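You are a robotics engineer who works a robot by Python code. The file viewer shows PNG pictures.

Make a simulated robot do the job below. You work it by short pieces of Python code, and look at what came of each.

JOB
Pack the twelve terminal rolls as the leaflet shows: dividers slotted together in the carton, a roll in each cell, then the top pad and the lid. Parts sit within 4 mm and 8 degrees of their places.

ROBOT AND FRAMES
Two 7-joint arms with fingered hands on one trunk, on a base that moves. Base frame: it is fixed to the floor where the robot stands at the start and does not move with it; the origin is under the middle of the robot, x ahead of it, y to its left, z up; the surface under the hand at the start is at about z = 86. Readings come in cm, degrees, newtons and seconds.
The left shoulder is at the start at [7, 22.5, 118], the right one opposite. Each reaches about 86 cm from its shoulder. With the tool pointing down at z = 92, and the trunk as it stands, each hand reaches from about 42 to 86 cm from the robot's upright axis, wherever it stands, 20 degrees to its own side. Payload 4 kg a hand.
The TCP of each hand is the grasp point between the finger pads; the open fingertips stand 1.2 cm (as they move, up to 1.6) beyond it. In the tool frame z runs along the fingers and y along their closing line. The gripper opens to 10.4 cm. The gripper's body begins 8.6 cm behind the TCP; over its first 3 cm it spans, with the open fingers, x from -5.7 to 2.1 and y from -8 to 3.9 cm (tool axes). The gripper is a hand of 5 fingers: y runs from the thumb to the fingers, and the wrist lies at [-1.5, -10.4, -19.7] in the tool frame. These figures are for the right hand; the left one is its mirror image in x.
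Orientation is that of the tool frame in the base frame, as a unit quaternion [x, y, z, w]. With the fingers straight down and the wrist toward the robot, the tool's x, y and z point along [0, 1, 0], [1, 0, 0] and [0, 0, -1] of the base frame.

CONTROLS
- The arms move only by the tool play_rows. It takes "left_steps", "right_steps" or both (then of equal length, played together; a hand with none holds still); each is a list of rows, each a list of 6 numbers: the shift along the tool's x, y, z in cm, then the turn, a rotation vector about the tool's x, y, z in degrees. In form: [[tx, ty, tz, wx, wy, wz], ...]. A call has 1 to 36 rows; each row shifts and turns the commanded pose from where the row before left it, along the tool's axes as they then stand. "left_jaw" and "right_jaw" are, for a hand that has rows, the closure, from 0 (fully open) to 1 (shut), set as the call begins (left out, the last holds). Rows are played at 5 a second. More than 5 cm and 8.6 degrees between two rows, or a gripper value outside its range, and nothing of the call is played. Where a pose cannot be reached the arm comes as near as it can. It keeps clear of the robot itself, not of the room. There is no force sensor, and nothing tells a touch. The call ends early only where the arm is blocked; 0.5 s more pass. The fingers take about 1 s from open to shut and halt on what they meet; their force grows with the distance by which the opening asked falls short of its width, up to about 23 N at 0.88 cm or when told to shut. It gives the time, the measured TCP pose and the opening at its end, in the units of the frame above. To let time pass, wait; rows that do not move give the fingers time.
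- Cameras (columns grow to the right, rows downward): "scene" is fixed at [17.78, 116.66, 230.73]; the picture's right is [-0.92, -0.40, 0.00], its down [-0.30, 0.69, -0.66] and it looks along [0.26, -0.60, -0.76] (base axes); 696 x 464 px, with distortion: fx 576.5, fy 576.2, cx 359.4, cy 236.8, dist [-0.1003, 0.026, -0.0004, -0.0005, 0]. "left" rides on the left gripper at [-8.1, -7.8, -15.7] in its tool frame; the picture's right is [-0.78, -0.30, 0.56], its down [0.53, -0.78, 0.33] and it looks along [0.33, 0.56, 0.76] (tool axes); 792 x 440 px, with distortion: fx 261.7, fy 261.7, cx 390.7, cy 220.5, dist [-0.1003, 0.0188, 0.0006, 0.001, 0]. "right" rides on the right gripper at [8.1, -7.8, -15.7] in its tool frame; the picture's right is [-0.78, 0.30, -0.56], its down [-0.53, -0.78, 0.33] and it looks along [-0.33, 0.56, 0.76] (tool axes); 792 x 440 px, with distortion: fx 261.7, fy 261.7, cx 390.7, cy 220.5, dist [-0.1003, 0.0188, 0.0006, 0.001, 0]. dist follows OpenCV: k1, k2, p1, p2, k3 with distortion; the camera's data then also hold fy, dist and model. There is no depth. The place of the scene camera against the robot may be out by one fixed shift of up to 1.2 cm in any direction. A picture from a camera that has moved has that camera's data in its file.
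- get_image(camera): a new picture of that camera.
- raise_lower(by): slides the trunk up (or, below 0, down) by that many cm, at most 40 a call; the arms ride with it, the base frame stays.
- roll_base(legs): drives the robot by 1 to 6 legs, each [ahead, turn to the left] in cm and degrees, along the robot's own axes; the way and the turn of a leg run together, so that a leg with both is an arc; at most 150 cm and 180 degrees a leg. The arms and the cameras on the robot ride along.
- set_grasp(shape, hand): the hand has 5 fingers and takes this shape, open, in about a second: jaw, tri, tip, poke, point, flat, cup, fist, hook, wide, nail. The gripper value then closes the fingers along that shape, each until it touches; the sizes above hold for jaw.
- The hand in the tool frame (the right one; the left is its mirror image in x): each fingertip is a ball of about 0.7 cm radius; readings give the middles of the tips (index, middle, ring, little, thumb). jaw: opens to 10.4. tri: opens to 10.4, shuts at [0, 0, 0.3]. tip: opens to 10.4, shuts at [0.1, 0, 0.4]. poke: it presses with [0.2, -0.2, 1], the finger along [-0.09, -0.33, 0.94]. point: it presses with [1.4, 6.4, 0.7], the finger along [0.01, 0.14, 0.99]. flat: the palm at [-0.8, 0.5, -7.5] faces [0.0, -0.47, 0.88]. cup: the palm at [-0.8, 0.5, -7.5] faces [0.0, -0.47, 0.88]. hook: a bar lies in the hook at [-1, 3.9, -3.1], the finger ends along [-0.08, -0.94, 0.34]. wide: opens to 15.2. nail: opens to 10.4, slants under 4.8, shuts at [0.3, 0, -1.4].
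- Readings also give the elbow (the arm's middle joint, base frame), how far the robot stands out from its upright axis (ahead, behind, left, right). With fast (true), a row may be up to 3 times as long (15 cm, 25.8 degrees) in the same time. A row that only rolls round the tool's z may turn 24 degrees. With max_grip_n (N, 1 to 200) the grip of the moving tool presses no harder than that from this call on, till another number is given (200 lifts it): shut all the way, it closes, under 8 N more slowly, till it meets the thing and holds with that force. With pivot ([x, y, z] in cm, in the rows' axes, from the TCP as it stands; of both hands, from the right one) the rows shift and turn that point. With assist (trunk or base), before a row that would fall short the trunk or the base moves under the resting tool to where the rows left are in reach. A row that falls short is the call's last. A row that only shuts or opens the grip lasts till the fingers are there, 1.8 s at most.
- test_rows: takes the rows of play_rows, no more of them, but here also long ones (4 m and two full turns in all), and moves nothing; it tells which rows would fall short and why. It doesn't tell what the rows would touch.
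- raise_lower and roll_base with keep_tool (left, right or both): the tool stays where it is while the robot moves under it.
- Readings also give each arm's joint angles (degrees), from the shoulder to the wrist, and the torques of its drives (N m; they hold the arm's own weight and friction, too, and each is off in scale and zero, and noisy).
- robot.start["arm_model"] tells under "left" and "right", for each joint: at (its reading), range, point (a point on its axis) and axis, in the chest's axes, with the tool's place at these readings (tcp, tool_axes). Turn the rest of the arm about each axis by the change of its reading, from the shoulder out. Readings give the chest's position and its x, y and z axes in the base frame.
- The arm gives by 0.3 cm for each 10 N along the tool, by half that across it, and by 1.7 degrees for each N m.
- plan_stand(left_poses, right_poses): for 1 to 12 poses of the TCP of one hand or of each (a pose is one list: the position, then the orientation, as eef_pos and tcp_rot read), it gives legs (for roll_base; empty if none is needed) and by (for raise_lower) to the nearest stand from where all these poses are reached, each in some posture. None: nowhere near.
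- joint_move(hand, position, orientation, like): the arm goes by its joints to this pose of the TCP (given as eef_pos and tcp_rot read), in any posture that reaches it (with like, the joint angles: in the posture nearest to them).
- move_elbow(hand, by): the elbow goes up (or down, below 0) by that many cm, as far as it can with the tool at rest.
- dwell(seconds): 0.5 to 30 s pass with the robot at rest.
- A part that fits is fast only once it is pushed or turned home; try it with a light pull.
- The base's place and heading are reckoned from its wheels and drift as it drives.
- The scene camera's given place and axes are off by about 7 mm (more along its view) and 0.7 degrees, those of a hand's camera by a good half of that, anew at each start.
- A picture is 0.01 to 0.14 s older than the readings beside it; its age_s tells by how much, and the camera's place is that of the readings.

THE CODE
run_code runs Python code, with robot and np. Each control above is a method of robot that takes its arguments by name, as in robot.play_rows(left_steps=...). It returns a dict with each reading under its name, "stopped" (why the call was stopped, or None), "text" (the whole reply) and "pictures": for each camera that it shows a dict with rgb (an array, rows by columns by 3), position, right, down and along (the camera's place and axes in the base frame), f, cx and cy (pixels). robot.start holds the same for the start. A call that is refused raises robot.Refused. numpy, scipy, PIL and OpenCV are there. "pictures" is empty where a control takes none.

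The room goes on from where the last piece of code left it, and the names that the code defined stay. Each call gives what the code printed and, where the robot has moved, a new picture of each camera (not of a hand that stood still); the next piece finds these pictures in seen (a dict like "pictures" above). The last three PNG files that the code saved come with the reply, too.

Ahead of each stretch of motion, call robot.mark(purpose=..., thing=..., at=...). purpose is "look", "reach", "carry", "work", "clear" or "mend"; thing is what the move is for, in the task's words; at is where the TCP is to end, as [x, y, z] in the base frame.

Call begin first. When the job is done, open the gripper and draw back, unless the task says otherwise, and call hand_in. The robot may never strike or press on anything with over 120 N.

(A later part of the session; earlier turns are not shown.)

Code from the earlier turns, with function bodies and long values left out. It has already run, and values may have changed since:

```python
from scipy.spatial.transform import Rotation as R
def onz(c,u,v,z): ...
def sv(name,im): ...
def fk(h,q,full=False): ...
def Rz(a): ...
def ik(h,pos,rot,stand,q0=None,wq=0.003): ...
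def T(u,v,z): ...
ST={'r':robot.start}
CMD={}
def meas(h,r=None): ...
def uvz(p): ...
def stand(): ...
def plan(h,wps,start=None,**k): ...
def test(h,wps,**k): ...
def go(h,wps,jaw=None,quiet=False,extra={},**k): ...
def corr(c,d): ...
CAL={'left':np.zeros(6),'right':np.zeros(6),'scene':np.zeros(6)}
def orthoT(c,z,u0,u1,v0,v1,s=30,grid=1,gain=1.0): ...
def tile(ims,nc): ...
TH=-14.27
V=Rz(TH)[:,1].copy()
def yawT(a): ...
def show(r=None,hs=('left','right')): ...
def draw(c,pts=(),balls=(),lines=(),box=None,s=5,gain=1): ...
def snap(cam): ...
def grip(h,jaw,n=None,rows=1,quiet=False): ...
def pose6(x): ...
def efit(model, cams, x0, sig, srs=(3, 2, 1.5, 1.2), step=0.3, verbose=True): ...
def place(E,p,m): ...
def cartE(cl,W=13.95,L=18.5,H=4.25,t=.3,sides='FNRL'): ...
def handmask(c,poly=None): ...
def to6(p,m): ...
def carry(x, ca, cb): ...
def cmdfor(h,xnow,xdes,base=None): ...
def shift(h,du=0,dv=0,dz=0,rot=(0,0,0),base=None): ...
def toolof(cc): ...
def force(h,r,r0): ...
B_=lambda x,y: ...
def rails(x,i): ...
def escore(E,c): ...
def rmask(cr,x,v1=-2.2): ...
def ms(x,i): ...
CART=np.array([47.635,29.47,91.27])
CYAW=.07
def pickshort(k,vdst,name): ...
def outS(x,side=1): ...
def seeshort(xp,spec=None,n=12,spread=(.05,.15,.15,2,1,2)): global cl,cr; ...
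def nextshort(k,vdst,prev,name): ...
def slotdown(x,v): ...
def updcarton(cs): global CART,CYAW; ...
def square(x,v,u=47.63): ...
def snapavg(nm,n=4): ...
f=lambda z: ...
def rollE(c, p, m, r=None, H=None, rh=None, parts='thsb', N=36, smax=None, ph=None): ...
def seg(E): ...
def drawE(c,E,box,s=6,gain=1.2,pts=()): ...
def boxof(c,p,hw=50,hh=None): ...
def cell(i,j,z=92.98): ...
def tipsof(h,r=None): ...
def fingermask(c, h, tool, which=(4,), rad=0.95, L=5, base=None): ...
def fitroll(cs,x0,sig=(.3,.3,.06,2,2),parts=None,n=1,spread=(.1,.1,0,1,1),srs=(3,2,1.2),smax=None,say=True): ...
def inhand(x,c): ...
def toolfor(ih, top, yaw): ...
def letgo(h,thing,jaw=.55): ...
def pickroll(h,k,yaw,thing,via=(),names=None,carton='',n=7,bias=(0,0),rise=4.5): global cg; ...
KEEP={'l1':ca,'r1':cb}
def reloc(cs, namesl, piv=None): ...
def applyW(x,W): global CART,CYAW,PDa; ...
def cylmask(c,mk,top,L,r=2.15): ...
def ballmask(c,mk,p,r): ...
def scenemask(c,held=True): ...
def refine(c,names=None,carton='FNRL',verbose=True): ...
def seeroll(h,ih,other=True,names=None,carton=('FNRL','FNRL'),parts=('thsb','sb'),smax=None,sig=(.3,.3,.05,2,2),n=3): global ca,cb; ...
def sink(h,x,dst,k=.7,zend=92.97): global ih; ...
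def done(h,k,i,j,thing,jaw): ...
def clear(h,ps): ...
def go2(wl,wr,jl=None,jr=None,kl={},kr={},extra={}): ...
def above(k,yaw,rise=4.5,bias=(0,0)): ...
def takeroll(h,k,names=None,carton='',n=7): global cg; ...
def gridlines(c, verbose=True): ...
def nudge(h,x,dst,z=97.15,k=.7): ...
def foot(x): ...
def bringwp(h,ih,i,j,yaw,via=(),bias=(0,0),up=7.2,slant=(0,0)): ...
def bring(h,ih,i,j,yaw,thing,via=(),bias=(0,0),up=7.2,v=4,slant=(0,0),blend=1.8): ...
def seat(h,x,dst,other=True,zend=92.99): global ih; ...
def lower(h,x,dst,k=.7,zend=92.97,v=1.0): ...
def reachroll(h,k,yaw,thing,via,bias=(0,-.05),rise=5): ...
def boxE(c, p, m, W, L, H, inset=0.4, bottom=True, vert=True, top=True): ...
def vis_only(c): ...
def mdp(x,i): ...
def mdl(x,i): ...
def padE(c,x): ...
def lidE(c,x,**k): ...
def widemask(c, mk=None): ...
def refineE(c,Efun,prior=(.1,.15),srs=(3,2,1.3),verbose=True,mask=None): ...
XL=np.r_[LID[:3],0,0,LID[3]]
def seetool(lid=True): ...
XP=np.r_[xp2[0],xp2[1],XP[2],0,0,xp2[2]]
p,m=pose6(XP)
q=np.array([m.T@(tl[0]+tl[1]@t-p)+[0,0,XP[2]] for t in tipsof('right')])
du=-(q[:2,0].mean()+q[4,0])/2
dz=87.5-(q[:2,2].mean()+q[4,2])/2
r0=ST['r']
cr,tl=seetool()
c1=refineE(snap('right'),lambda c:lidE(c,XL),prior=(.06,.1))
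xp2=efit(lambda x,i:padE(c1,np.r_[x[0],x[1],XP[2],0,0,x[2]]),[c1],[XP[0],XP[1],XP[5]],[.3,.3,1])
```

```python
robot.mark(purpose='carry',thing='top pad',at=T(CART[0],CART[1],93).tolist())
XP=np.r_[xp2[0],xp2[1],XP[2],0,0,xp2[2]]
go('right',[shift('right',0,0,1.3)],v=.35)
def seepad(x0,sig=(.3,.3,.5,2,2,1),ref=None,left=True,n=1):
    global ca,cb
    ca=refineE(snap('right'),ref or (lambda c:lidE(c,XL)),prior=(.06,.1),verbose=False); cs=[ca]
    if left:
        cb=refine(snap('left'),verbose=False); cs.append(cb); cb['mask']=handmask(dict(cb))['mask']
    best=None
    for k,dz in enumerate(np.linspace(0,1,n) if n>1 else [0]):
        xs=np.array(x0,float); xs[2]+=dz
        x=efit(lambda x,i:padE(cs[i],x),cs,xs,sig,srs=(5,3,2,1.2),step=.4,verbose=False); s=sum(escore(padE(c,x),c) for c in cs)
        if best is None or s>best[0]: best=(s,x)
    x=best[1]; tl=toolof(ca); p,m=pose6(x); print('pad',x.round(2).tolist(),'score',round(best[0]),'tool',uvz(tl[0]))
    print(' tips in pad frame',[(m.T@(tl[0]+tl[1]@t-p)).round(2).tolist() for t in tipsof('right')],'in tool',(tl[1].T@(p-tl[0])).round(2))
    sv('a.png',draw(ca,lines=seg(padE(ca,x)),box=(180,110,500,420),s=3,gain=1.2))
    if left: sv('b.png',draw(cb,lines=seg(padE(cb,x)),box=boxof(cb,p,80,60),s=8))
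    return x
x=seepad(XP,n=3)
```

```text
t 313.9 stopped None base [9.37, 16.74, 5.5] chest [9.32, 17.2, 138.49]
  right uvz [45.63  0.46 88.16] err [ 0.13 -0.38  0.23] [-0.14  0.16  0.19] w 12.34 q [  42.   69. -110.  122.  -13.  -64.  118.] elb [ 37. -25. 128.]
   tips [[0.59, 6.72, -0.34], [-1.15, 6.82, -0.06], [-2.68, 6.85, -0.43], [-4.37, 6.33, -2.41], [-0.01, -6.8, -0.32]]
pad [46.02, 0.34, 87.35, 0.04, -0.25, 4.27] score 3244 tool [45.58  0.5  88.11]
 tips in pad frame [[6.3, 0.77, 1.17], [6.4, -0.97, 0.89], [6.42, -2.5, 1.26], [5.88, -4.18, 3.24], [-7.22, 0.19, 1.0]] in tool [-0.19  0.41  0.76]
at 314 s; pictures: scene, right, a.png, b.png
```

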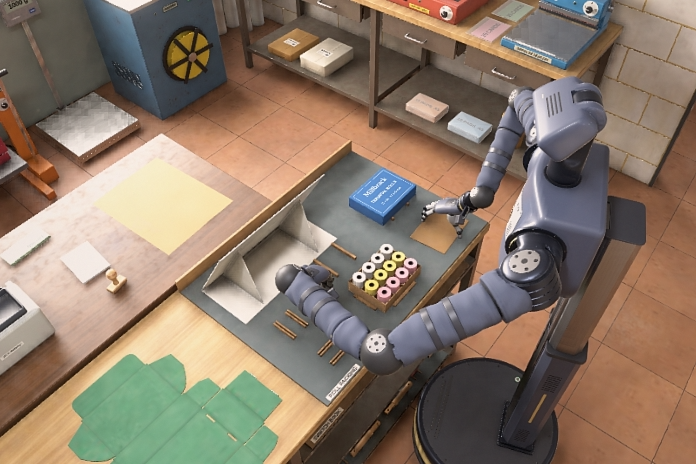

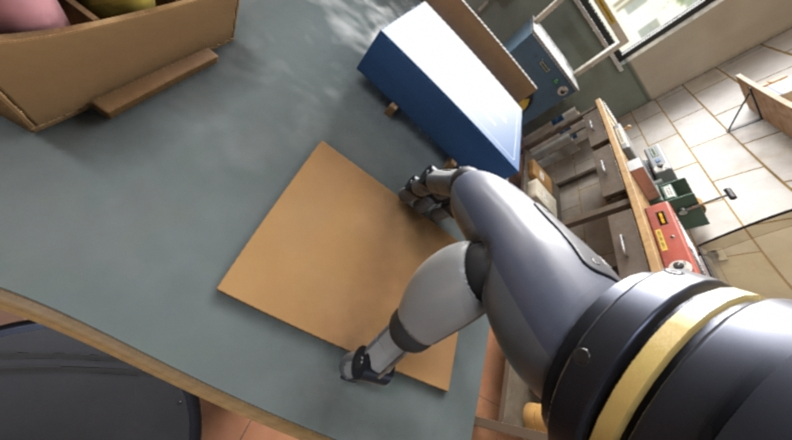

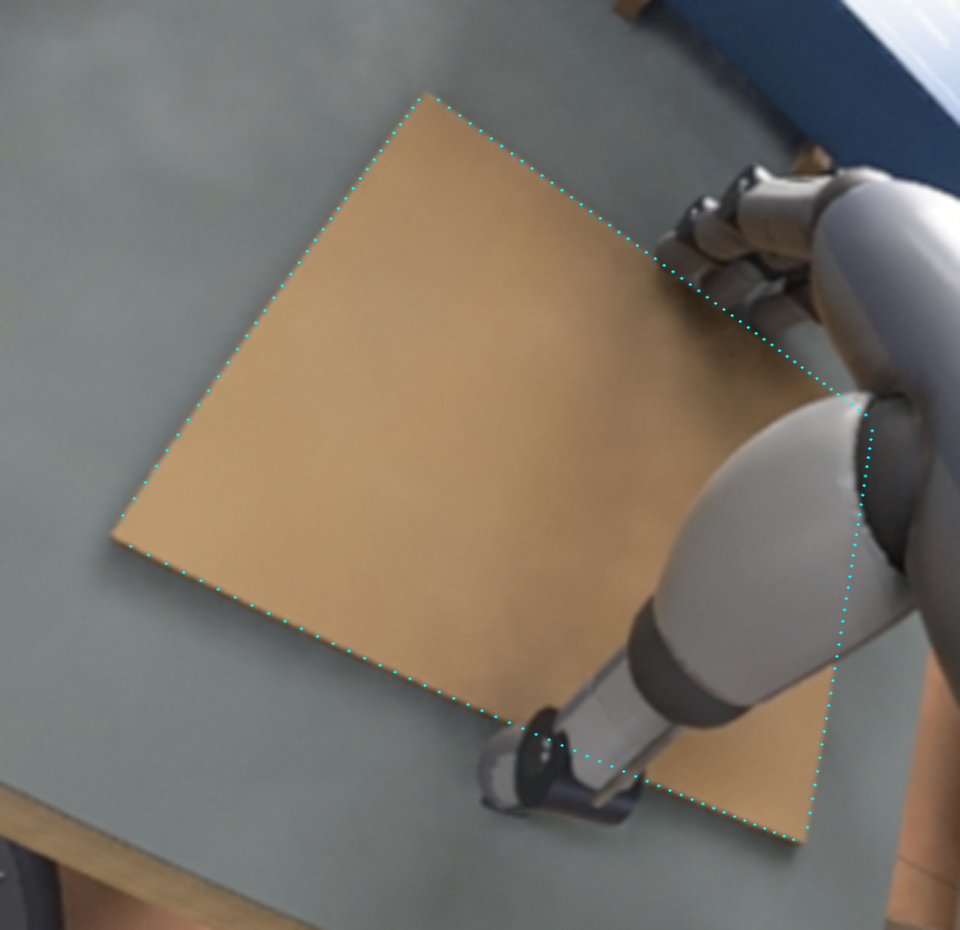

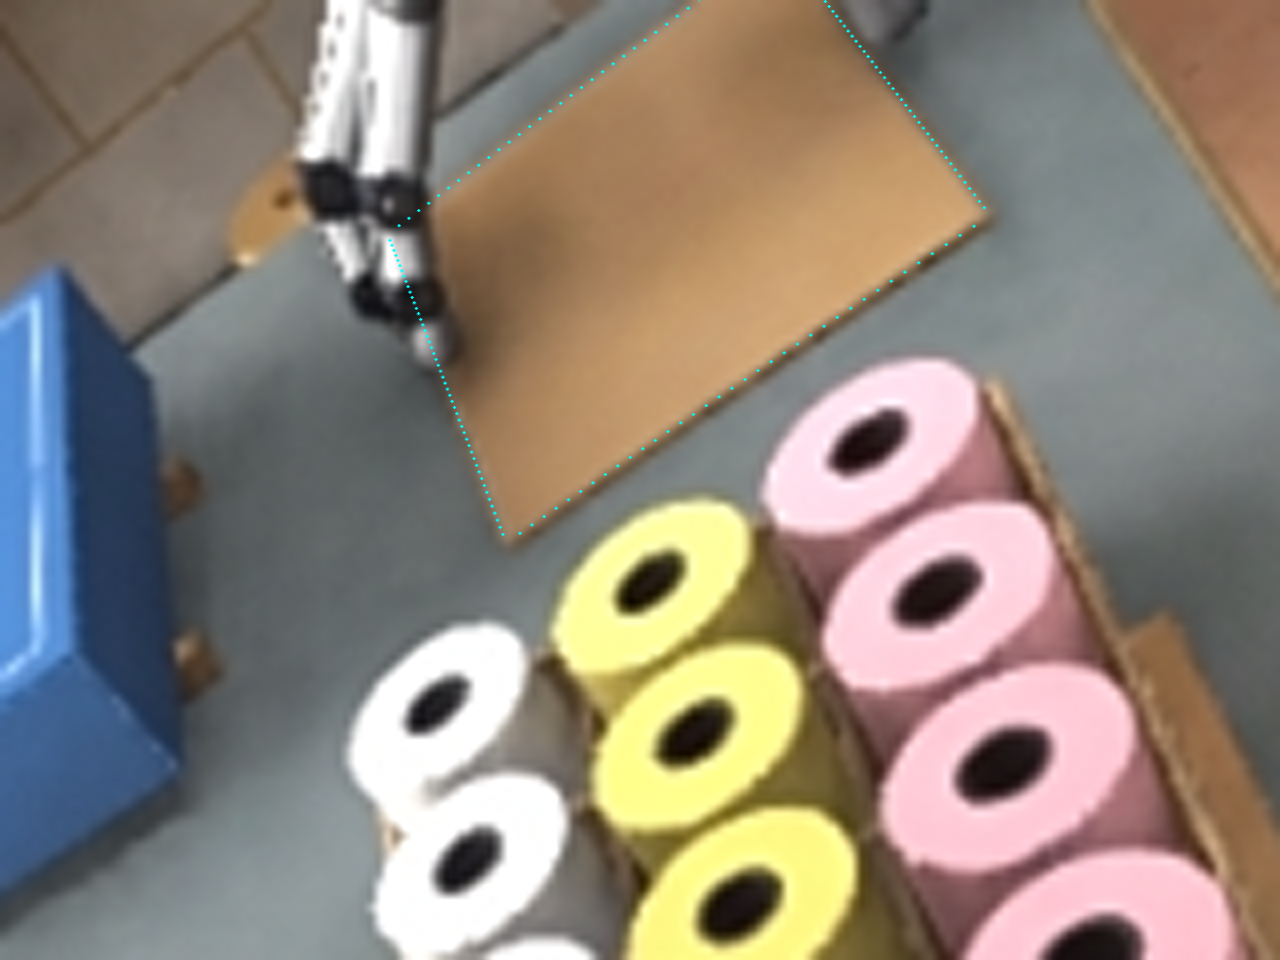

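```python
XP=np.r_[x[0],x[1],87.32,0,0,x[5]]
sv('a.png',tile([orthoT(KEEP['l6'],87.0,32,62,-16,0,30,1,1.1),orthoT(ca,87.0,32,62,-16,0,30,1,1.1),orthoT(KEEP['r3'],87.0,32,62,-16,0,30,1,1.1)],3))
sc=corr(snap('scene'),CAL['scene'])
for px in ((560,82),(372,8),(622,32)): print('desk',[uvz(onz(sc,*px,z)).round(0) for z in (75,90)])
for px in ((375,128),(240,68)): print('desk foot',uvz(onz(sc,*px,0)).round(0))
SIDE=lambda yaw=0,pitch=0,roll=0: Rz(TH+yaw)@R.from_rotvec(np.radians([pitch,roll,0])).as_matrix()@np.array([[1,0,0],[0,0,-1],[0,1,0.]]).T
print(SIDE())
st=stand()
for q0 in (None,np.array(ST['r']['right_joint angles']),np.array([20,60,-40,90,-60,-60,120.]),np.array([20,60,-40,90,120,60,0.])):
    for n_,p_ in (('pre',T(46,-21,87.2)),('pick',T(46,-14.5,87.2)),('up',T(46,-14.5,95)),('put',T(47.6,19.3,93.2))):
        q,e=ik('right',p_,SIDE(),st,q0=q0); el=Rz(st[2])@fk('right',q,True)[2][3]+[st[0],st[1],st[3]]; print(n_,round(e,2),q.round(0),uvz(el).round(0))
    print()
```

```text
desk [array([  57., -125.,   75.]), array([  50., -102.,   90.])]
desk [array([ 171., -125.,   75.]), array([ 153., -102.,   90.])]
desk [array([  51., -193.,   75.]), array([  45., -163.,   90.])]
desk foot [ 160. -118.   -0.]
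desk foot [ 279. -113.    0.]
[[ 0.97  0.    0.25]
 [-0.25  0.    0.97]
 [ 0.   -1.    0.  ]]
pre 0.0 [ -6.  49.   5.  27. 108. -93.  37.] [ 27. -23. 117.]
pick 0.01 [-20.  50.   1.  52. 120. -79.  49.] [ 23. -25. 118.]
up 0.01 [-40.  63.   6.  72. 136. -70.  53.] [ 22. -30. 126.]
put 0.0 [  1.  52. -42. 100.  98. -32. 106.] [ 29. -23. 117.]

pre 6.83 [  39.   66. -147.   52.   50.   74.  172.] [ 36. -25. 126.]
pick 5.48 [  46.   65. -147.   63.   48.   65.  172.] [ 38. -24. 127.]
up 6.37 [-66. 109. -28.  92.  45.  56. 172.] [ 39. -26. 141.]
put 0.01 [  5.  54. -47. 100. 101. -29. 105.] [ 31. -23. 118.]

pre 12.01 [-66.  97. -25.  84.  37.  51. 172.] [ 34. -29. 138.]
pick 0.02 [ -11.   31.   38.   52.   77. -100.   52.] [ 22. -18. 111.]
up 0.0 [ -11.   25.   53.   72.   69. -115.   63.] [ 20. -16. 109.]
put 0.0 [-14.  20.  -1. 100.  71. -68. 101.] [ 18. -12. 108.]

pre 0.01 [ -1.  58. -41.  27. 150. -85.  31.] [ 29. -25. 120.]
pick 0.01 [ -7.  66. -47.  52. 160. -67.  34.] [ 29. -28. 123.]
up 0.01 [-34.  78. -23.  72. 164. -62.  38.] [ 27. -31. 131.]
put 0.01 [ 40.  61. -95. 100. 152. -11.  69.] [ 39. -22. 125.]
at 314 s; pictures: a.png
```

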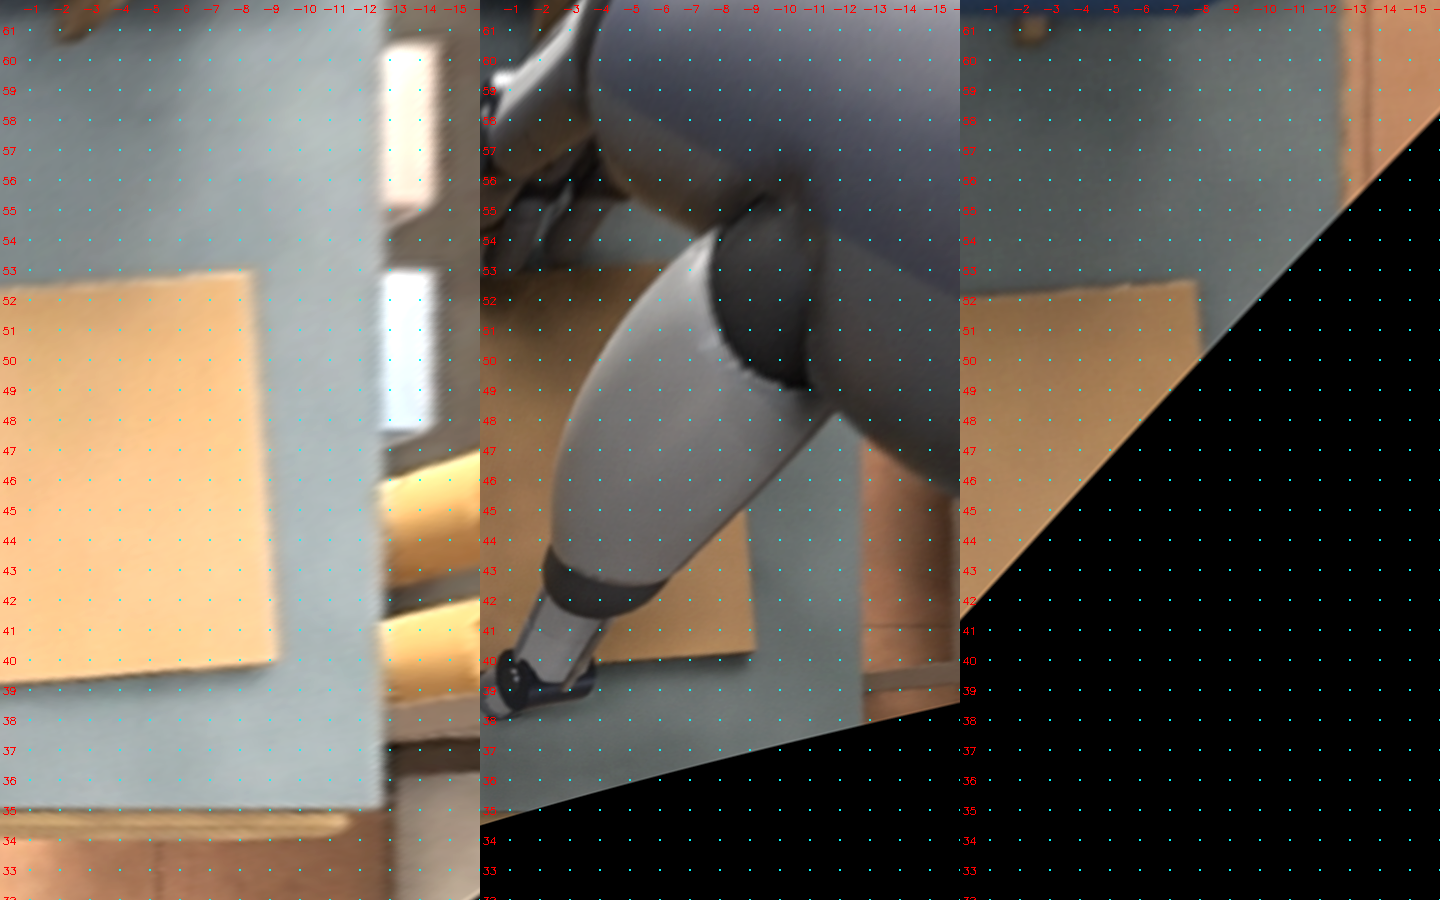

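```python
robot.mark(purpose='work',thing='top pad',at=T(46.3,-7.3,88.1).tolist())
go('right',[shift('right',.4,0,.6)],jaw=.38,v=.3,quiet=True,extra={'max_grip_n':6})
r0=ST['r']; x=seepad(XP,sig=(.3,.3,.02,.1,.1,1),left=False)
tl=toolof(ca); q=np.array([uvz(tl[0]+tl[1]@t) for t in tipsof('right')]); print(q)
dz=87.32+.66-.27-q[[0,1,4],2].mean(); print(dz)
wp=[shift('right',0,0,dz)+(.4,),shift('right',.3,-7.8,dz,rot=(0,0,-4.2))+(1.3,)]
test('right',wp,blend=0)
go('right',wp,blend=0); print('F',force('right',ST['r'],r0))
x=seepad([46.3,-7.4,87.32,0,0,0],sig=(.5,.8,.02,.1,.1,2),left=False)
```

```text
pad [46.01, 0.35, 87.33, 0.11, -0.27, 4.21] score 1394 tool [45.98  0.6  88.68]
 tips in pad frame [[5.36, 0.9, 0.97], [5.54, -0.83, 1.09], [5.49, -2.49, 1.4], [5.31, -4.05, 3.02], [-5.56, 0.29, 0.97]] in tool [-0.24 -0.01  1.35]
[[51.29  1.64 88.33]
 [51.6  -0.07 88.45]
 [51.66 -1.73 88.75]
 [51.59 -3.3  90.37]
 [40.45  0.24 88.28]]
-0.6412652333886228
9 rows: every row is in reach
right fingertips at the last pose, as now bent (base frame): [[48.5, -19.2, 87.7], [48.2, -20.9, 87.7], [47.8, -22.5, 88.1], [47.1, -24.0, 89.8], [37.7, -17.1, 87.6]]
t 317.3 stopped None base [9.37, 16.74, 5.5] chest [9.3, 17.22, 138.5]
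  right uvz [46.33 -7.24 88.21] err [ 0.12 -0.28  0.32] [-0.05 -0.15  0.15] w 9.15 q [  39.   79. -108.  119.  -18.  -54.  124.] elb [ 34. -28. 131.]
   tips [[0.66, 5.36, 0.43], [-1.23, 5.37, 0.42], [-2.73, 5.5, 0.02], [-4.3, 5.34, -1.6], [0.0, -5.49, 0.16]]
F [2.99 3.7  0.23]
pad [46.49, -7.1, 87.32, 0.01, -0.0, 2.88] score 1276 tool [46.38 -7.26 88.23]
 tips in pad frame [[5.27, 0.24, 0.58], [5.19, -1.65, 0.59], [5.24, -3.16, 0.99], [4.97, -4.72, 2.61], [-5.6, 0.12, 0.63]] in tool [0.16 0.09 0.91]
at 317 s; pictures: scene, right, a.png
```

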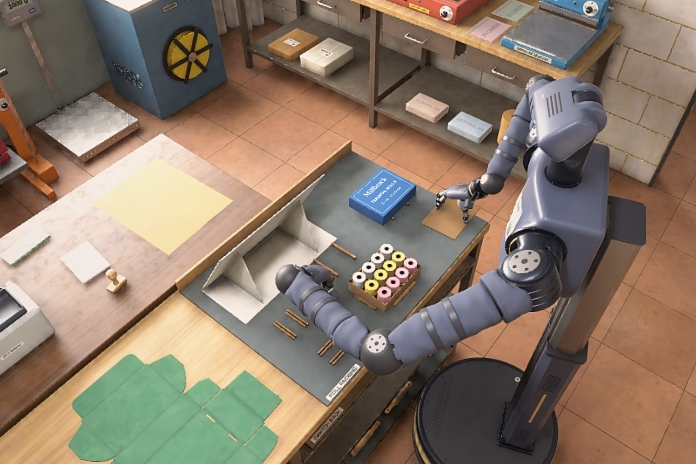

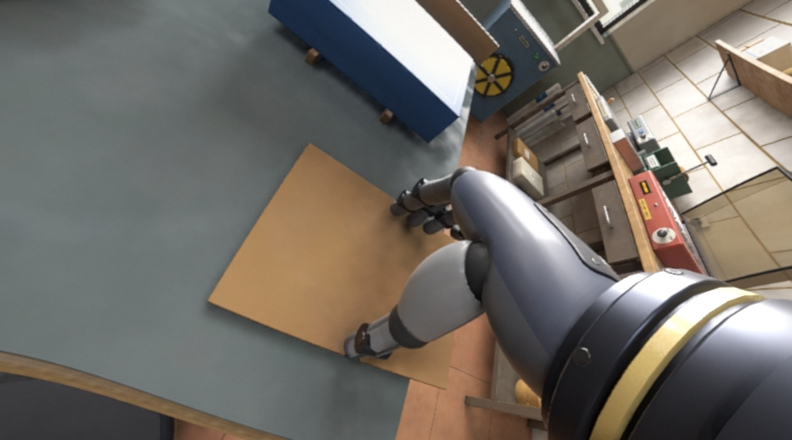

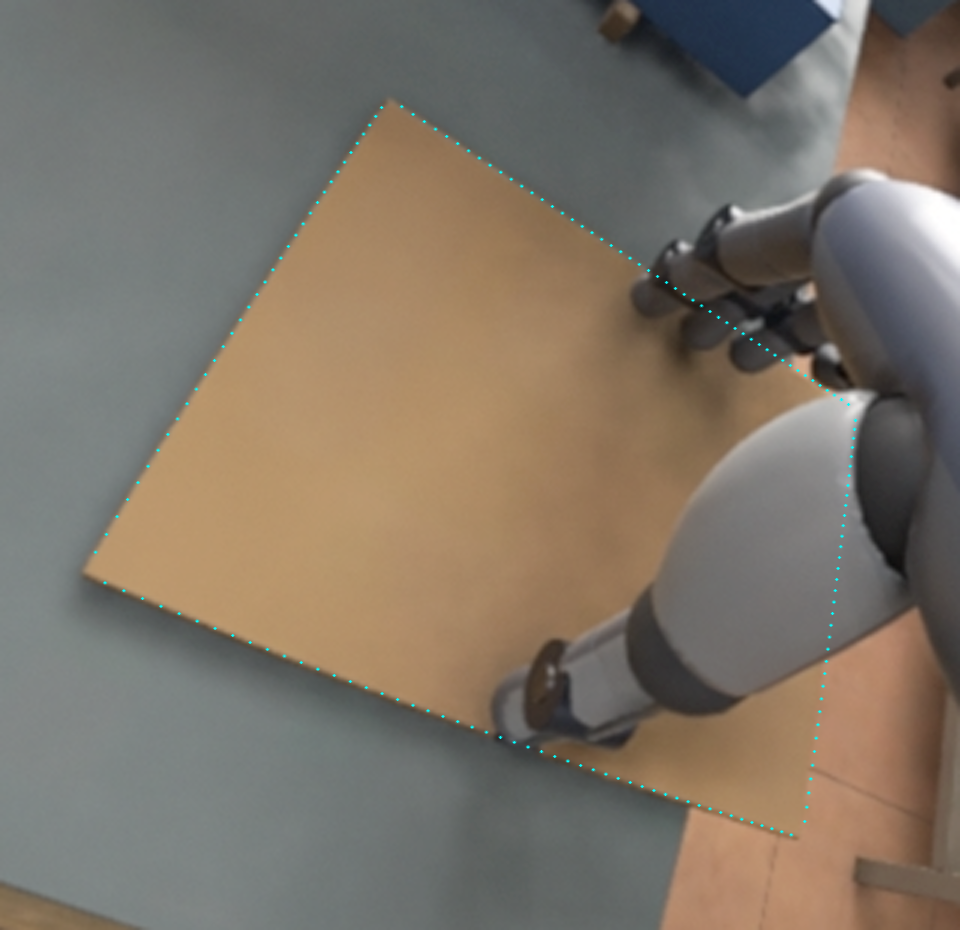

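```python
XP=x.copy()
p,m=pose6(XP); edge=p+m@np.array([0,-8.755,-.15]); print('edge',uvz(edge))
pre=edge+m@np.array([0,-4.2,0])+[0,0,11]
robot.mark(purpose='reach',thing='top pad',at=(edge+m@np.array([0,.6,0])).tolist())
go('right',[shift('right',0,-1,4.5)],v=2,quiet=True)
wp=[(pre,SIDE(XP[5]))]
r=test('right',wp,w=7.5)
print(r.keys())
# follow the joints along that path with my own model
q=np.array(ST['r']['right_joint angles']); st=stand()
for p_,m_ in plan('right',wp)[::2]:
    q,e=ik('right',p_,m_,st,q0=q,wq=.01); print(round(e,2),q.round(0))
```

```text
edge [ 46.93 -15.84  87.17]
17 rows: every row is in reach
right fingertips at the last pose, as now bent (base frame): [[41.5, -31.1, 92.9], [39.8, -30.8, 92.9], [38.1, -30.9, 92.8], [36.2, -32.2, 93.0], [40.8, -31.1, 103.8]]
dict_keys(['stopped', 'text', 'every row is in reach', 'right fingertips at the last pose, as now bent (base frame)', 'pictures'])
0.0 [  41.   88. -106.  126.  -11.  -49.  119.]
0.02 [  43.   93. -102.  122.    6.  -35.  116.]
0.04 [ 41.  96. -97. 117.  35. -23. 101.]
0.09 [ 42.  98. -96. 109.  82. -20.  66.]
0.05 [  49.   97. -103.  100.  121.  -27.   38.]
0.02 [  52.   96. -107.   91.  144.  -38.   27.]
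0.01 [  51.   93. -109.   80.  160.  -51.   24.]
1.51 [  88.   93. -147.   75.  164.  -61.   31.]
3.45 [  91.   97. -147.   74.  164.  -67.   39.]
at 319 s; pictures: scene, right
```

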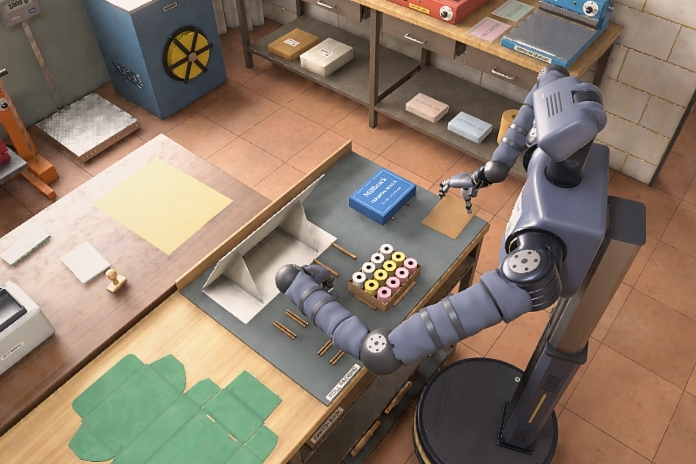

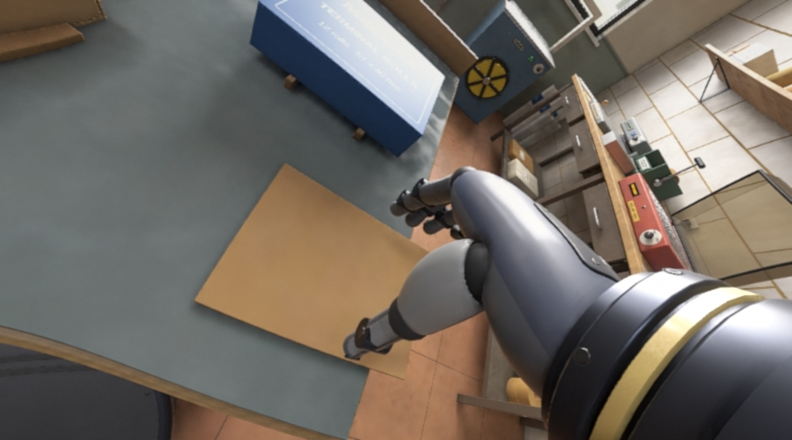

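```python
r=robot.set_grasp(shape='tri',hand='right'); ST['r']=r
go('right',wp,jaw=.75,w=7.5)
tl=meas('right'); print('fingertips',[uvz(tl[0]+tl[1]@t) for t in tipsof('right')])
assert max(uvz(tl[0]+tl[1]@t)[1] for t in tipsof('right'))<-18.5
r=robot.raise_lower(by=-11,keep_tool='left'); ST['r']=r; CMD['right']=shift('right',0,0,-11); show()
cl=refine(snap('left'))
cr=refineE(snap('right'),lambda c:lidE(c,XL)+padE(c,XP),mask=handmask); tl=toolof(cr); print('tool',uvz(tl[0]),R.from_matrix(Rz(-TH)@tl[1]@SIDE(XP[5]).T@Rz(TH)).as_rotvec(degrees=True))
sv('a.png',draw(cr,lines=seg(lidE(cr,XL)+padE(cr,XP)),s=2))
```

```text
t 327.2 stopped None base [9.37, 16.75, 5.5] chest [9.3, 17.2, 138.47]
  right uvz [ 47.19 -20.38  98.2 ] err [ 0.05 -0.34  0.03] [-0.39 -0.14 -0.06] w 2.52 q [-36.  61.  17.  62. 126. -87.  54.] elb [ 22. -30. 125.]
   tips [[0.89, 1.9, 0.47], [-0.95, 2.03, 0.43], [-2.47, -0.69, -5.48], [-3.52, -0.8, -6.21], [-0.04, -2.04, 0.26]]
fingertips [array([ 48.06, -19.88,  96.3 ]), array([ 46.22, -20.01,  96.17]), array([ 44.99, -25.97,  98.92]), array([ 43.98, -26.75,  99.04]), array([ 47.13, -20.11, 100.24])]
t 329.3 stopped None base [9.37, 16.75, 5.5] chest [9.32, 17.04, 127.56]
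  left uvz [ 52.13  53.21 101.7 ] err [ 0.13  0.21 -0.3 ] [-0.03  0.11  0.04] w 4.65 q [ 73.  41. -73.  78. 110. -75. -64.] elb [ 20.  70. 121.]
   tips [[-0.9, 3.11, 0.45], [0.95, 3.14, 0.39], [2.45, -0.75, -5.45], [3.58, -0.82, -6.27], [0.03, -3.12, 0.31]]
  right uvz [ 47.29 -20.41  87.33] err [ 0.15 -0.38  0.16] [-0.38 -0.22  0.03] w 2.52 q [-35.  61.  16.  61. 125. -87.  54.] elb [ 22. -30. 114.]
   tips [[0.89, 1.9, 0.47], [-0.95, 2.03, 0.43], [-2.47, -0.69, -5.48], [-3.52, -0.8, -6.21], [-0.04, -2.04, 0.26]]
left trim [ 0.01 -0.06 -0.05  0.07  0.02 -0.04] holes [] edge (np.int64(119), np.float64(0.16))
right trim [-0.02  0.16  0.2   0.13  0.09 -0.05] edges 337 0.13
tool [ 47.2  -20.29  87.32] [-0.5  -0.29  0.07]
at 329 s; pictures: scene, right, a.png
```

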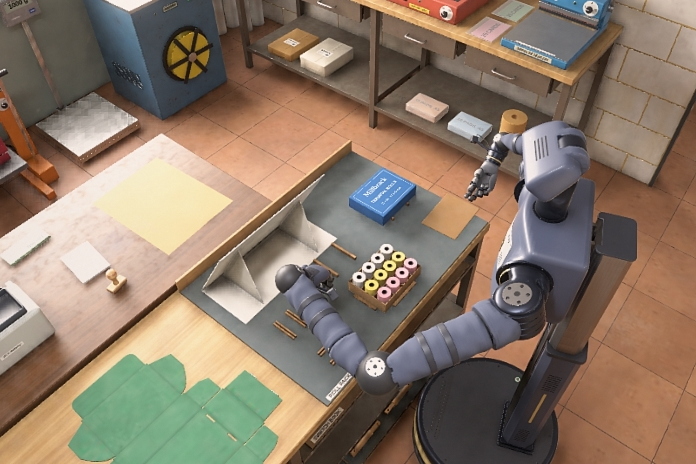

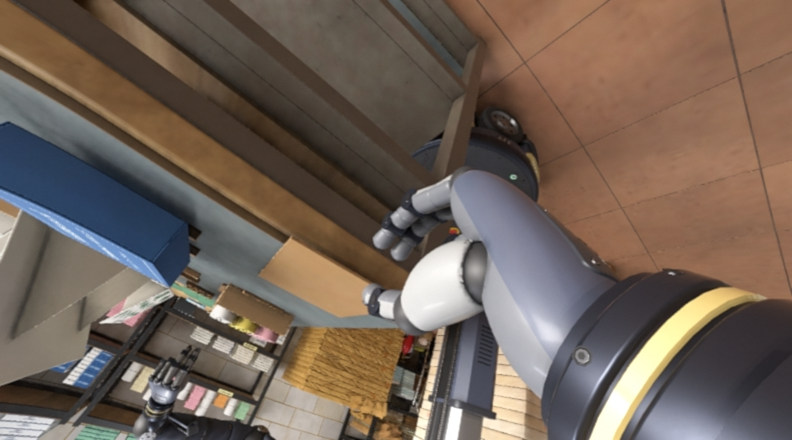

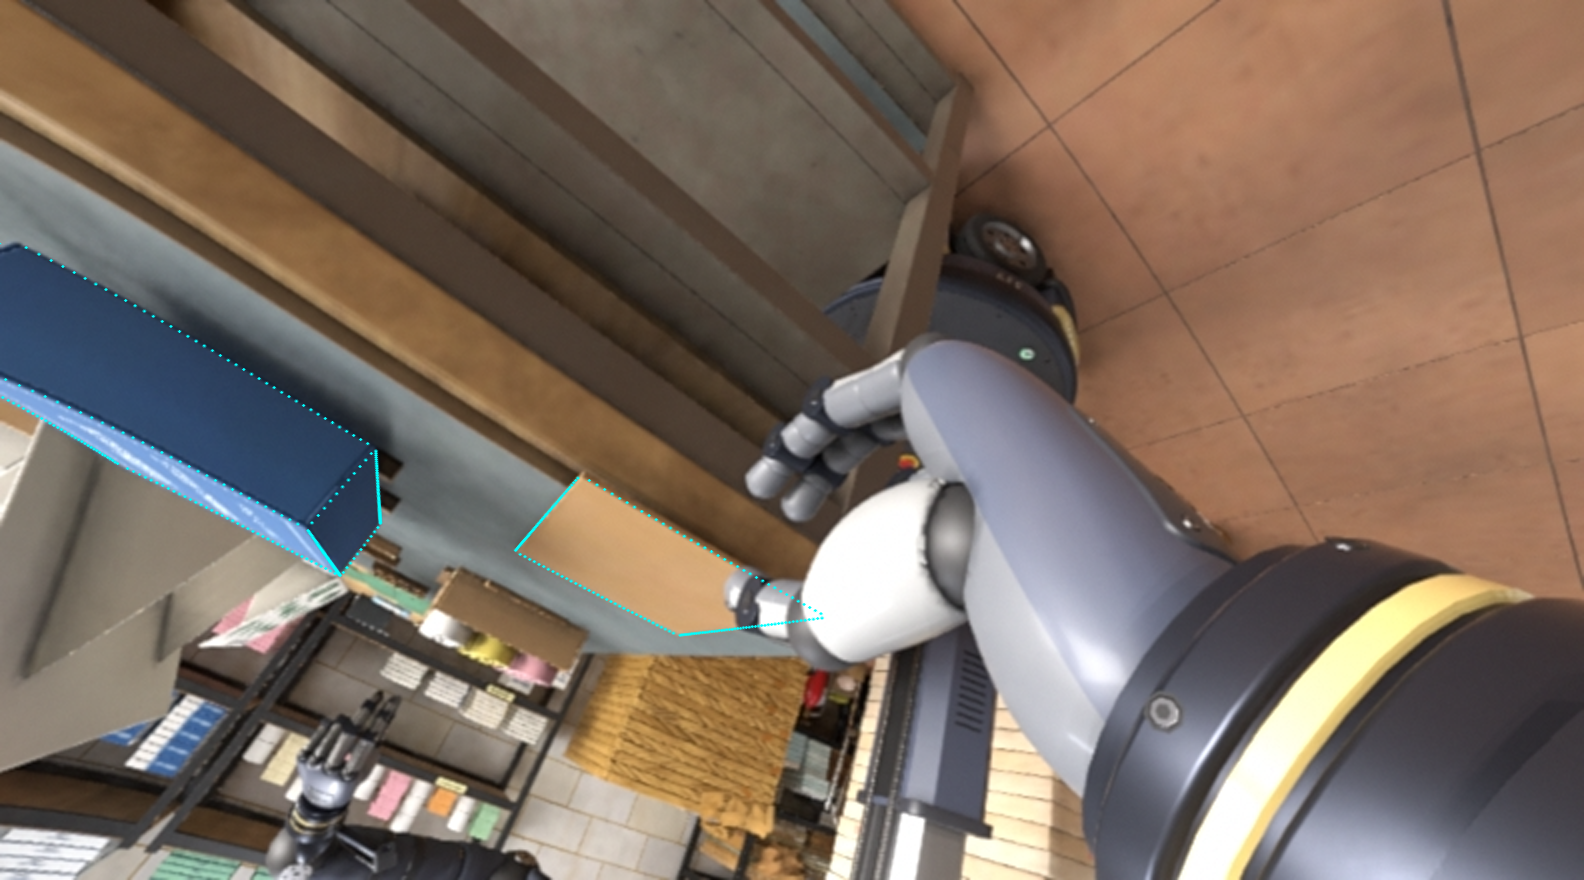

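```python
tgt=edge+pose6(XP)[1]@np.array([0,.62,0])-[0,0,.13]; d=uvz(tgt)-uvz(tl[0]); print(d)
go('right',[shift('right',d[0],d[1]-2,d[2],rot=(.4,.25,0))+(1.5,),shift('right',d[0],d[1]-.08,d[2],rot=(.4,.25,0))+(1,)],blend=0,quiet=True)
def toolnow():
    c=refineE(snap('right'),lambda c:lidE(c,XL)+padE(c,XP),mask=handmask,verbose=False); tl=toolof(c); print('tool',uvz(tl[0]),R.from_matrix(Rz(-TH)@tl[1]@SIDE(XP[5]).T@Rz(TH)).as_rotvec(degrees=True),'want',uvz(tgt)); return c,tl
cr,tl=toolnow(); d=uvz(tgt)-uvz(tl[0])
if abs(d[2])>.15 or abs(d[1])>.25:
    go('right',[shift('right',*d)],n=1,quiet=True); cr,tl=toolnow()
grip('right',1,16)
sv('a.png',draw(snap('right'),box=(200,150,480,370),s=5))
```

```text
[-0.3   5.06 -0.27]
tool [ 46.83 -15.34  86.97] [-0.11  0.02  0.05] want [ 46.9  -15.22  87.04]
t 332.3 stopped None base [9.37, 16.75, 5.5] chest [9.31, 17.05, 127.56]
  right uvz [ 46.88 -15.41  86.99] err [ 0.04 -0.35  0.09] [-0.42 -0.09  0.03] w 0.0 q [-39.  58.  18.  73. 124. -81.  60.] elb [ 20. -30. 113.]
   tips [[0.88, 0.63, 0.41], [-0.88, 0.58, 0.34], [-2.57, -0.71, -5.9], [-3.67, -0.73, -6.65], [0.07, -0.58, 0.13]]
at 332 s; pictures: scene, right, a.png
```

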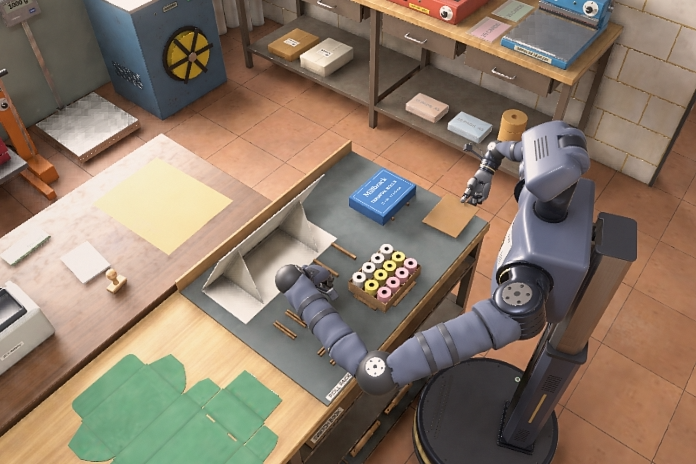

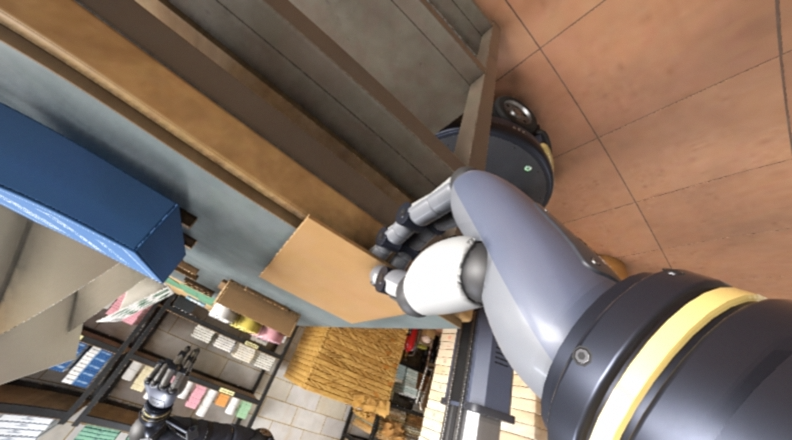

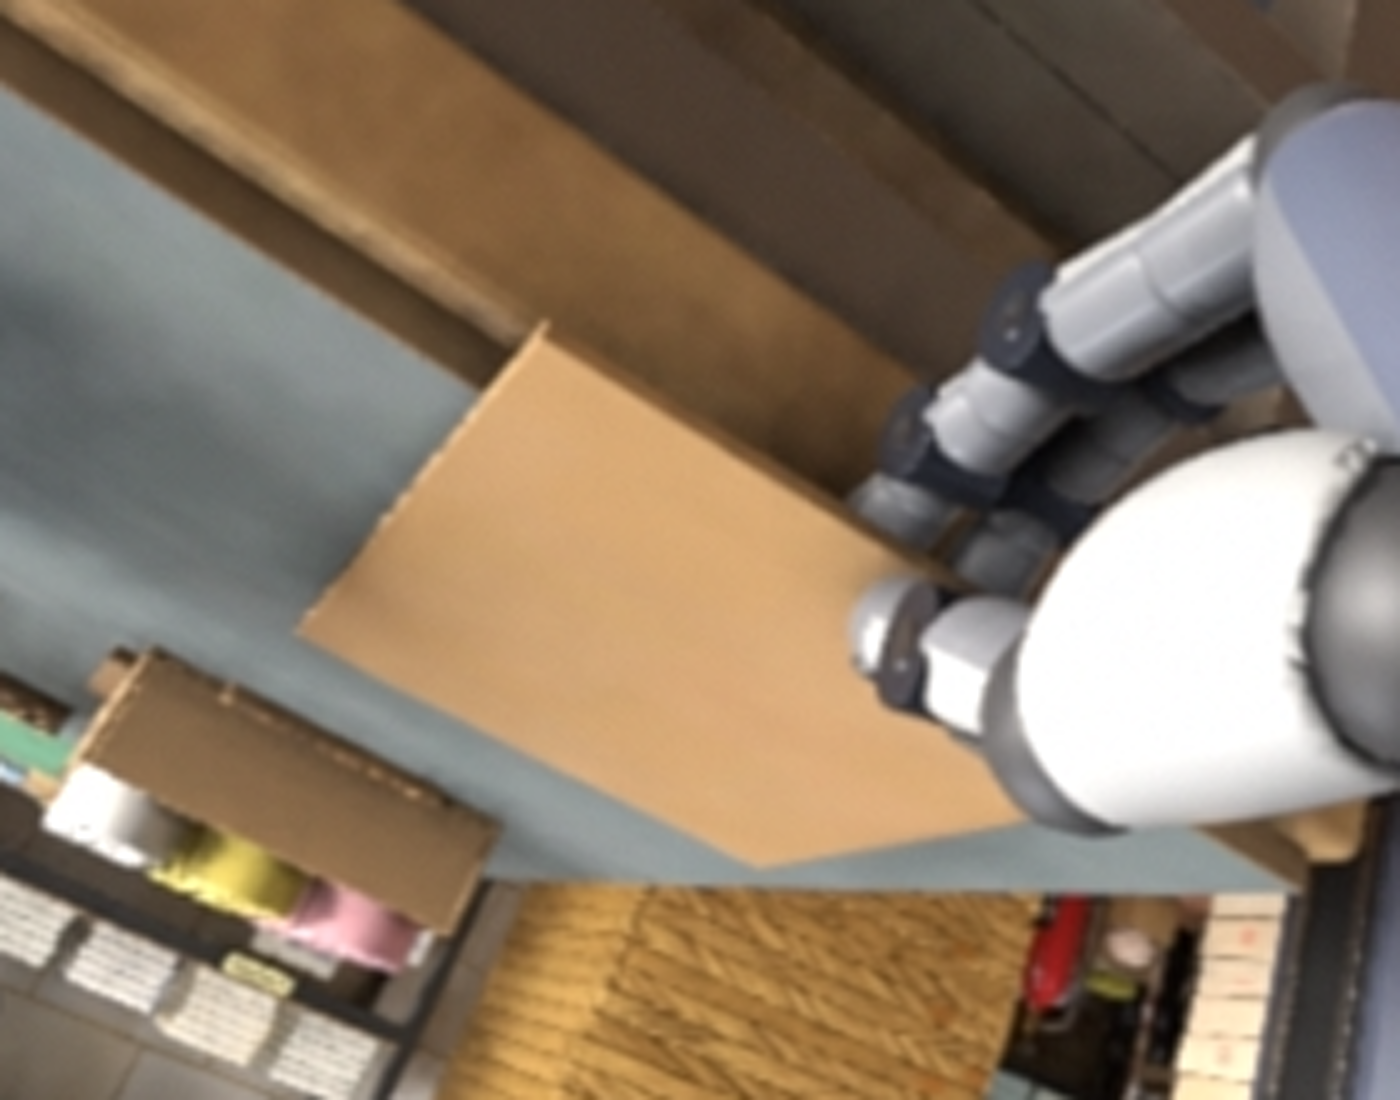

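```python
def cartonE(c,sides='NRL'):
    p,m=pose6(np.r_[CART,0,0,CYAW]); return place(cartE(None,t=.3,sides=sides),p,m)
def seepad2(x0,ref,sig=(.3,.3,.5,4,2,2),tilts=(0,),left=True):
    global ca,cb
    ca=refineE(snap('right'),ref,prior=(.1,.12),mask=handmask,verbose=False); cs=[ca]
    if left:
        cb=refine(snap('left'),verbose=False); cb['mask']=handmask(dict(cb))['mask']; cs.append(cb)
    best=None
    def E(c,x):
        p,m=pose6(x); return boxE(c,p,m,12.89,17.51,.3,bottom=(c['name']=='right'),vert=False)
    for t in tilts:
        p,m=pose6(x0); piv=p+m@np.array([0,-8,0]); A=Rz(TH)@R.from_rotvec([np.radians(t),0,0]).as_matrix()@Rz(-TH); xs=to6(piv+A@(p-piv),A@m)
        x=efit(lambda x,i:E(cs[i],x),cs,xs,sig,srs=(4,2.5,1.5,1.1),step=.4,verbose=False); s=sum(escore(E(c,x),c) for c in cs)
        if best is None or s>best[0]: best=(s,x)
    x=best[1]; tl=toolof(ca); p,m=pose6(x); print('pad',x.round(2).tolist(),'score',round(best[0]),'tool',uvz(tl[0]),'trim',ca['trim'])
    print(' tips in pad frame',[(m.T@(tl[0]+tl[1]@t-p)+[0,8.755,.15]).round(2).tolist() for t in tipsof('right')[[0,1,4]]])
    sv('a.png',draw(ca,lines=seg(E(ca,x)),box=(220,170,460,350),s=5,gain=1.2))
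    if left: sv('b.png',draw(cb,lines=seg(E(cb,x)),box=boxof(cb,p,100,75),s=6))
    return x
x=seepad2(XP,lambda c:lidE(c,XL),tilts=(0,2,4,7),left=False); c_prev=ca
robot.mark(purpose='carry',thing='top pad',at=T(CART[0],19.1,93.1).tolist())
go('right',[shift('right',0,0,2)],v=.7)
c_=handmask(corr(snap('right'),CAL['right']))
x=seepad2(carry(x,c_prev,c_),lambda c:lidE(c,XL),tilts=(-6,-3,0,3),left=False)
```

```text
pad [46.39, -7.06, 87.69, 3.24, 0.34, 3.29] score 2566 tool [ 46.81 -15.26  87.  ] trim [0.02 0.1  0.14 0.05 0.08 0.04]
 tips in pad frame [[0.83, 0.89, -0.73], [-0.93, 0.83, -0.68], [0.02, 0.68, 0.49]]
t 333.4 stopped None base [9.37, 16.75, 5.5] chest [9.31, 17.05, 127.56]
  right uvz [ 46.89 -15.38  88.96] err [ 0.04 -0.32  0.06] [-0.48 -0.26  0.03] w 0.0 q [-43.  59.  23.  76. 125. -81.  62.] elb [ 20. -30. 114.]
   tips [[0.88, 0.63, 0.41], [-0.88, 0.58, 0.34], [-2.49, -0.49, -6.51], [-3.71, -0.5, -7.01], [-0.01, -0.51, 0.27]]
pad [46.46, -7.1, 89.48, 2.56, 0.32, 2.92] score 3247 tool [ 46.81 -15.19  88.81] trim [ 0.04 -0.01  0.3   0.11 -0.01  0.02]
 tips in pad frame [[0.82, 1.01, -0.8], [-0.94, 0.95, -0.76], [-0.08, 0.93, 0.34]]
at 333 s; pictures: scene, right, a.png
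```

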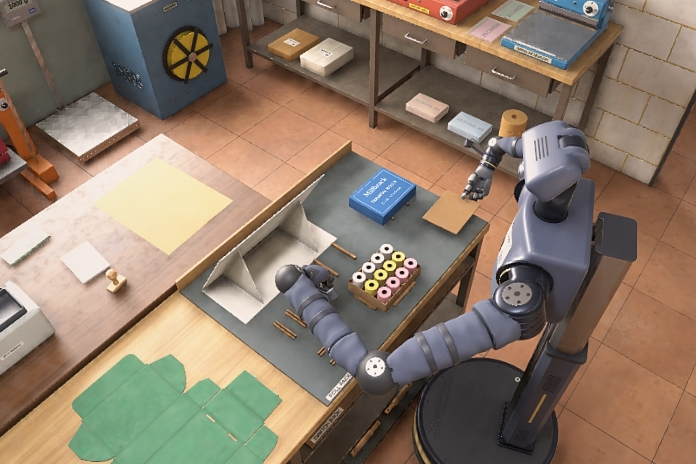

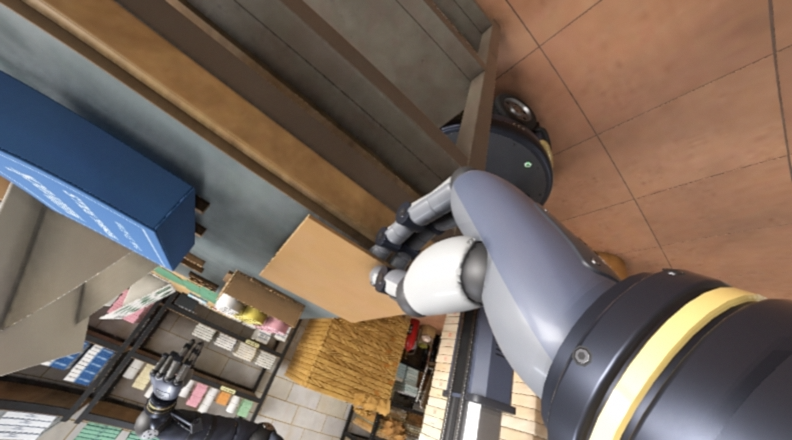

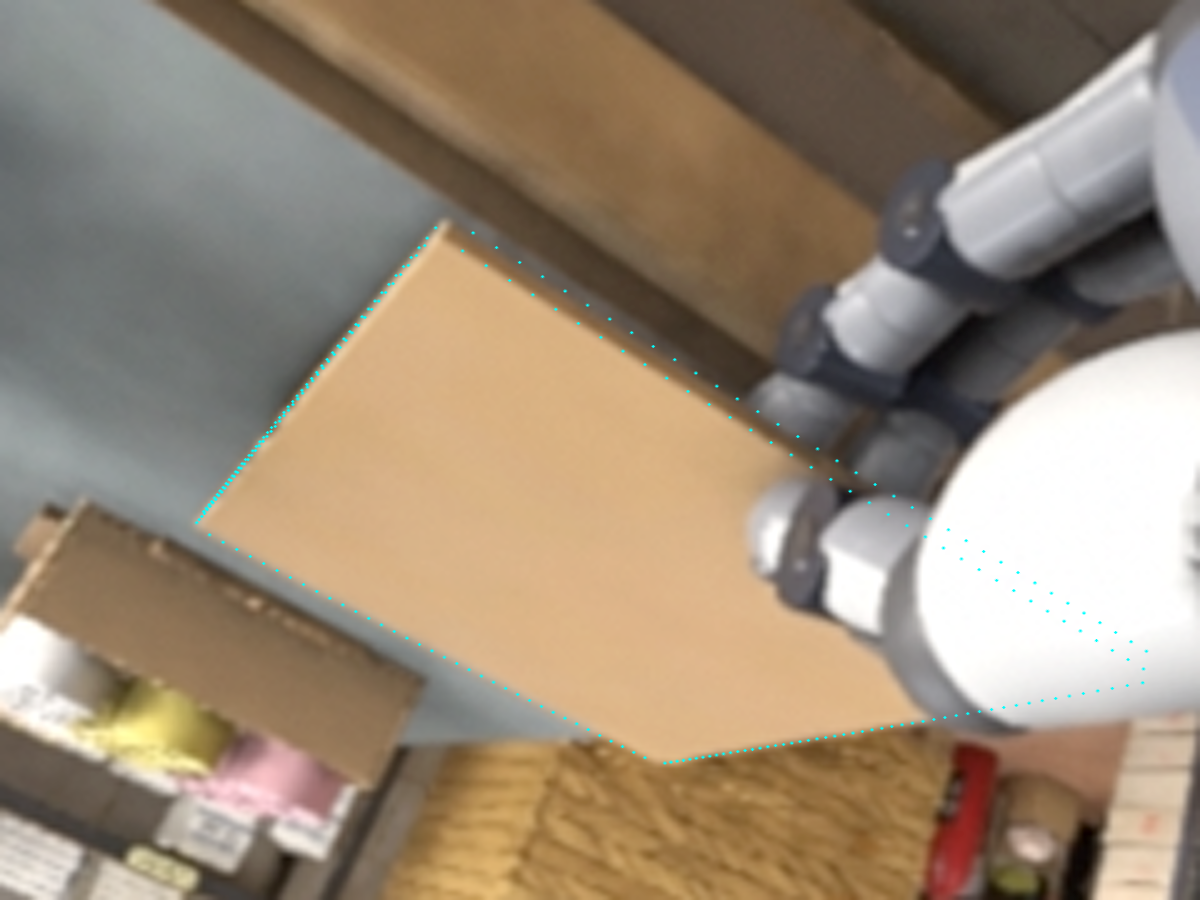

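```python
xd=np.array([CART[0],CART[1]-1.85,94.3,0,0,CYAW]); hv=cmdfor('right',x,xd); print(uvz(hv[0]))
wp=[shift('right',0,1,6)+(2.2,),(hv[0]+[0,0,1.6]-5*V,hv[1],3.2),hv+(1.5,)]
r=test('right',wp+[(hv[0]-[0,0,1.2],hv[1])],blend=2.5)
q=np.array(ST['r']['right_joint angles']); st=stand()
for p_,m_ in plan('right',wp,blend=2.5)[::3]:
    q,e=ik('right',p_,m_,st,q0=q,wq=.01); print(round(e,2),q.round(0))
assert r['every row is in reach'] is not None
c_prev=ca
go('right',wp,blend=2.5)
c_=corr(snap('right'),CAL['right'])
x=seepad2(carry(x,c_prev,c_),lambda c:lidE(c,XL),tilts=(-2,0,2))
```

```text
[47.56 19.39 94.07]
17 rows: every row is in reach
right fingertips at the last pose, as now bent (base frame): [[51.9, 6.9, 92.3], [50.1, 7.3, 92.3], [46.9, 1.1, 93.7], [45.6, 0.9, 93.7], [51.0, 7.0, 93.5]]
0.0 [-45.  59.  25.  79. 125. -80.  64.]
0.01 [-52.  58.  36.  91. 124. -80.  74.]
0.01 [-51.  59.  30. 106. 119. -66.  86.]
0.02 [-40.  63.  14. 117. 110. -52. 102.]
0.02 [-20.  57.  -4. 122.  91. -52. 122.]
0.01 [-10.  50. -13. 121.  80. -54. 130.]
t 337.3 stopped None base [9.37, 16.75, 5.5] chest [9.2, 17.13, 127.2]
  right uvz [47.8  19.03 94.03] err [ 0.25 -0.36 -0.04] [-0.08 -0.41  0.12] w 0.0 q [ -8.  53. -17. 121.  81. -50. 131.] elb [ 27. -25. 107.]
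   tips [[0.88, 0.63, 0.41], [-0.88, 0.58, 0.34], [-2.51, -0.42, -6.56], [-3.71, -0.5, -7.01], [-0.01, -0.51, 0.27]]
pad [47.74, 27.36, 94.3, 0.4, 0.18, -0.05] score 3814 tool [47.77 18.97 94.05] trim [ 0.04 -0.01  0.02 -0.    0.01  0.01]
 tips in pad frame [[0.93, 0.75, -0.68], [-0.83, 0.68, -0.64], [0.03, 0.66, 0.46]]
at 337 s; pictures: scene, right, a.png, b.png
```

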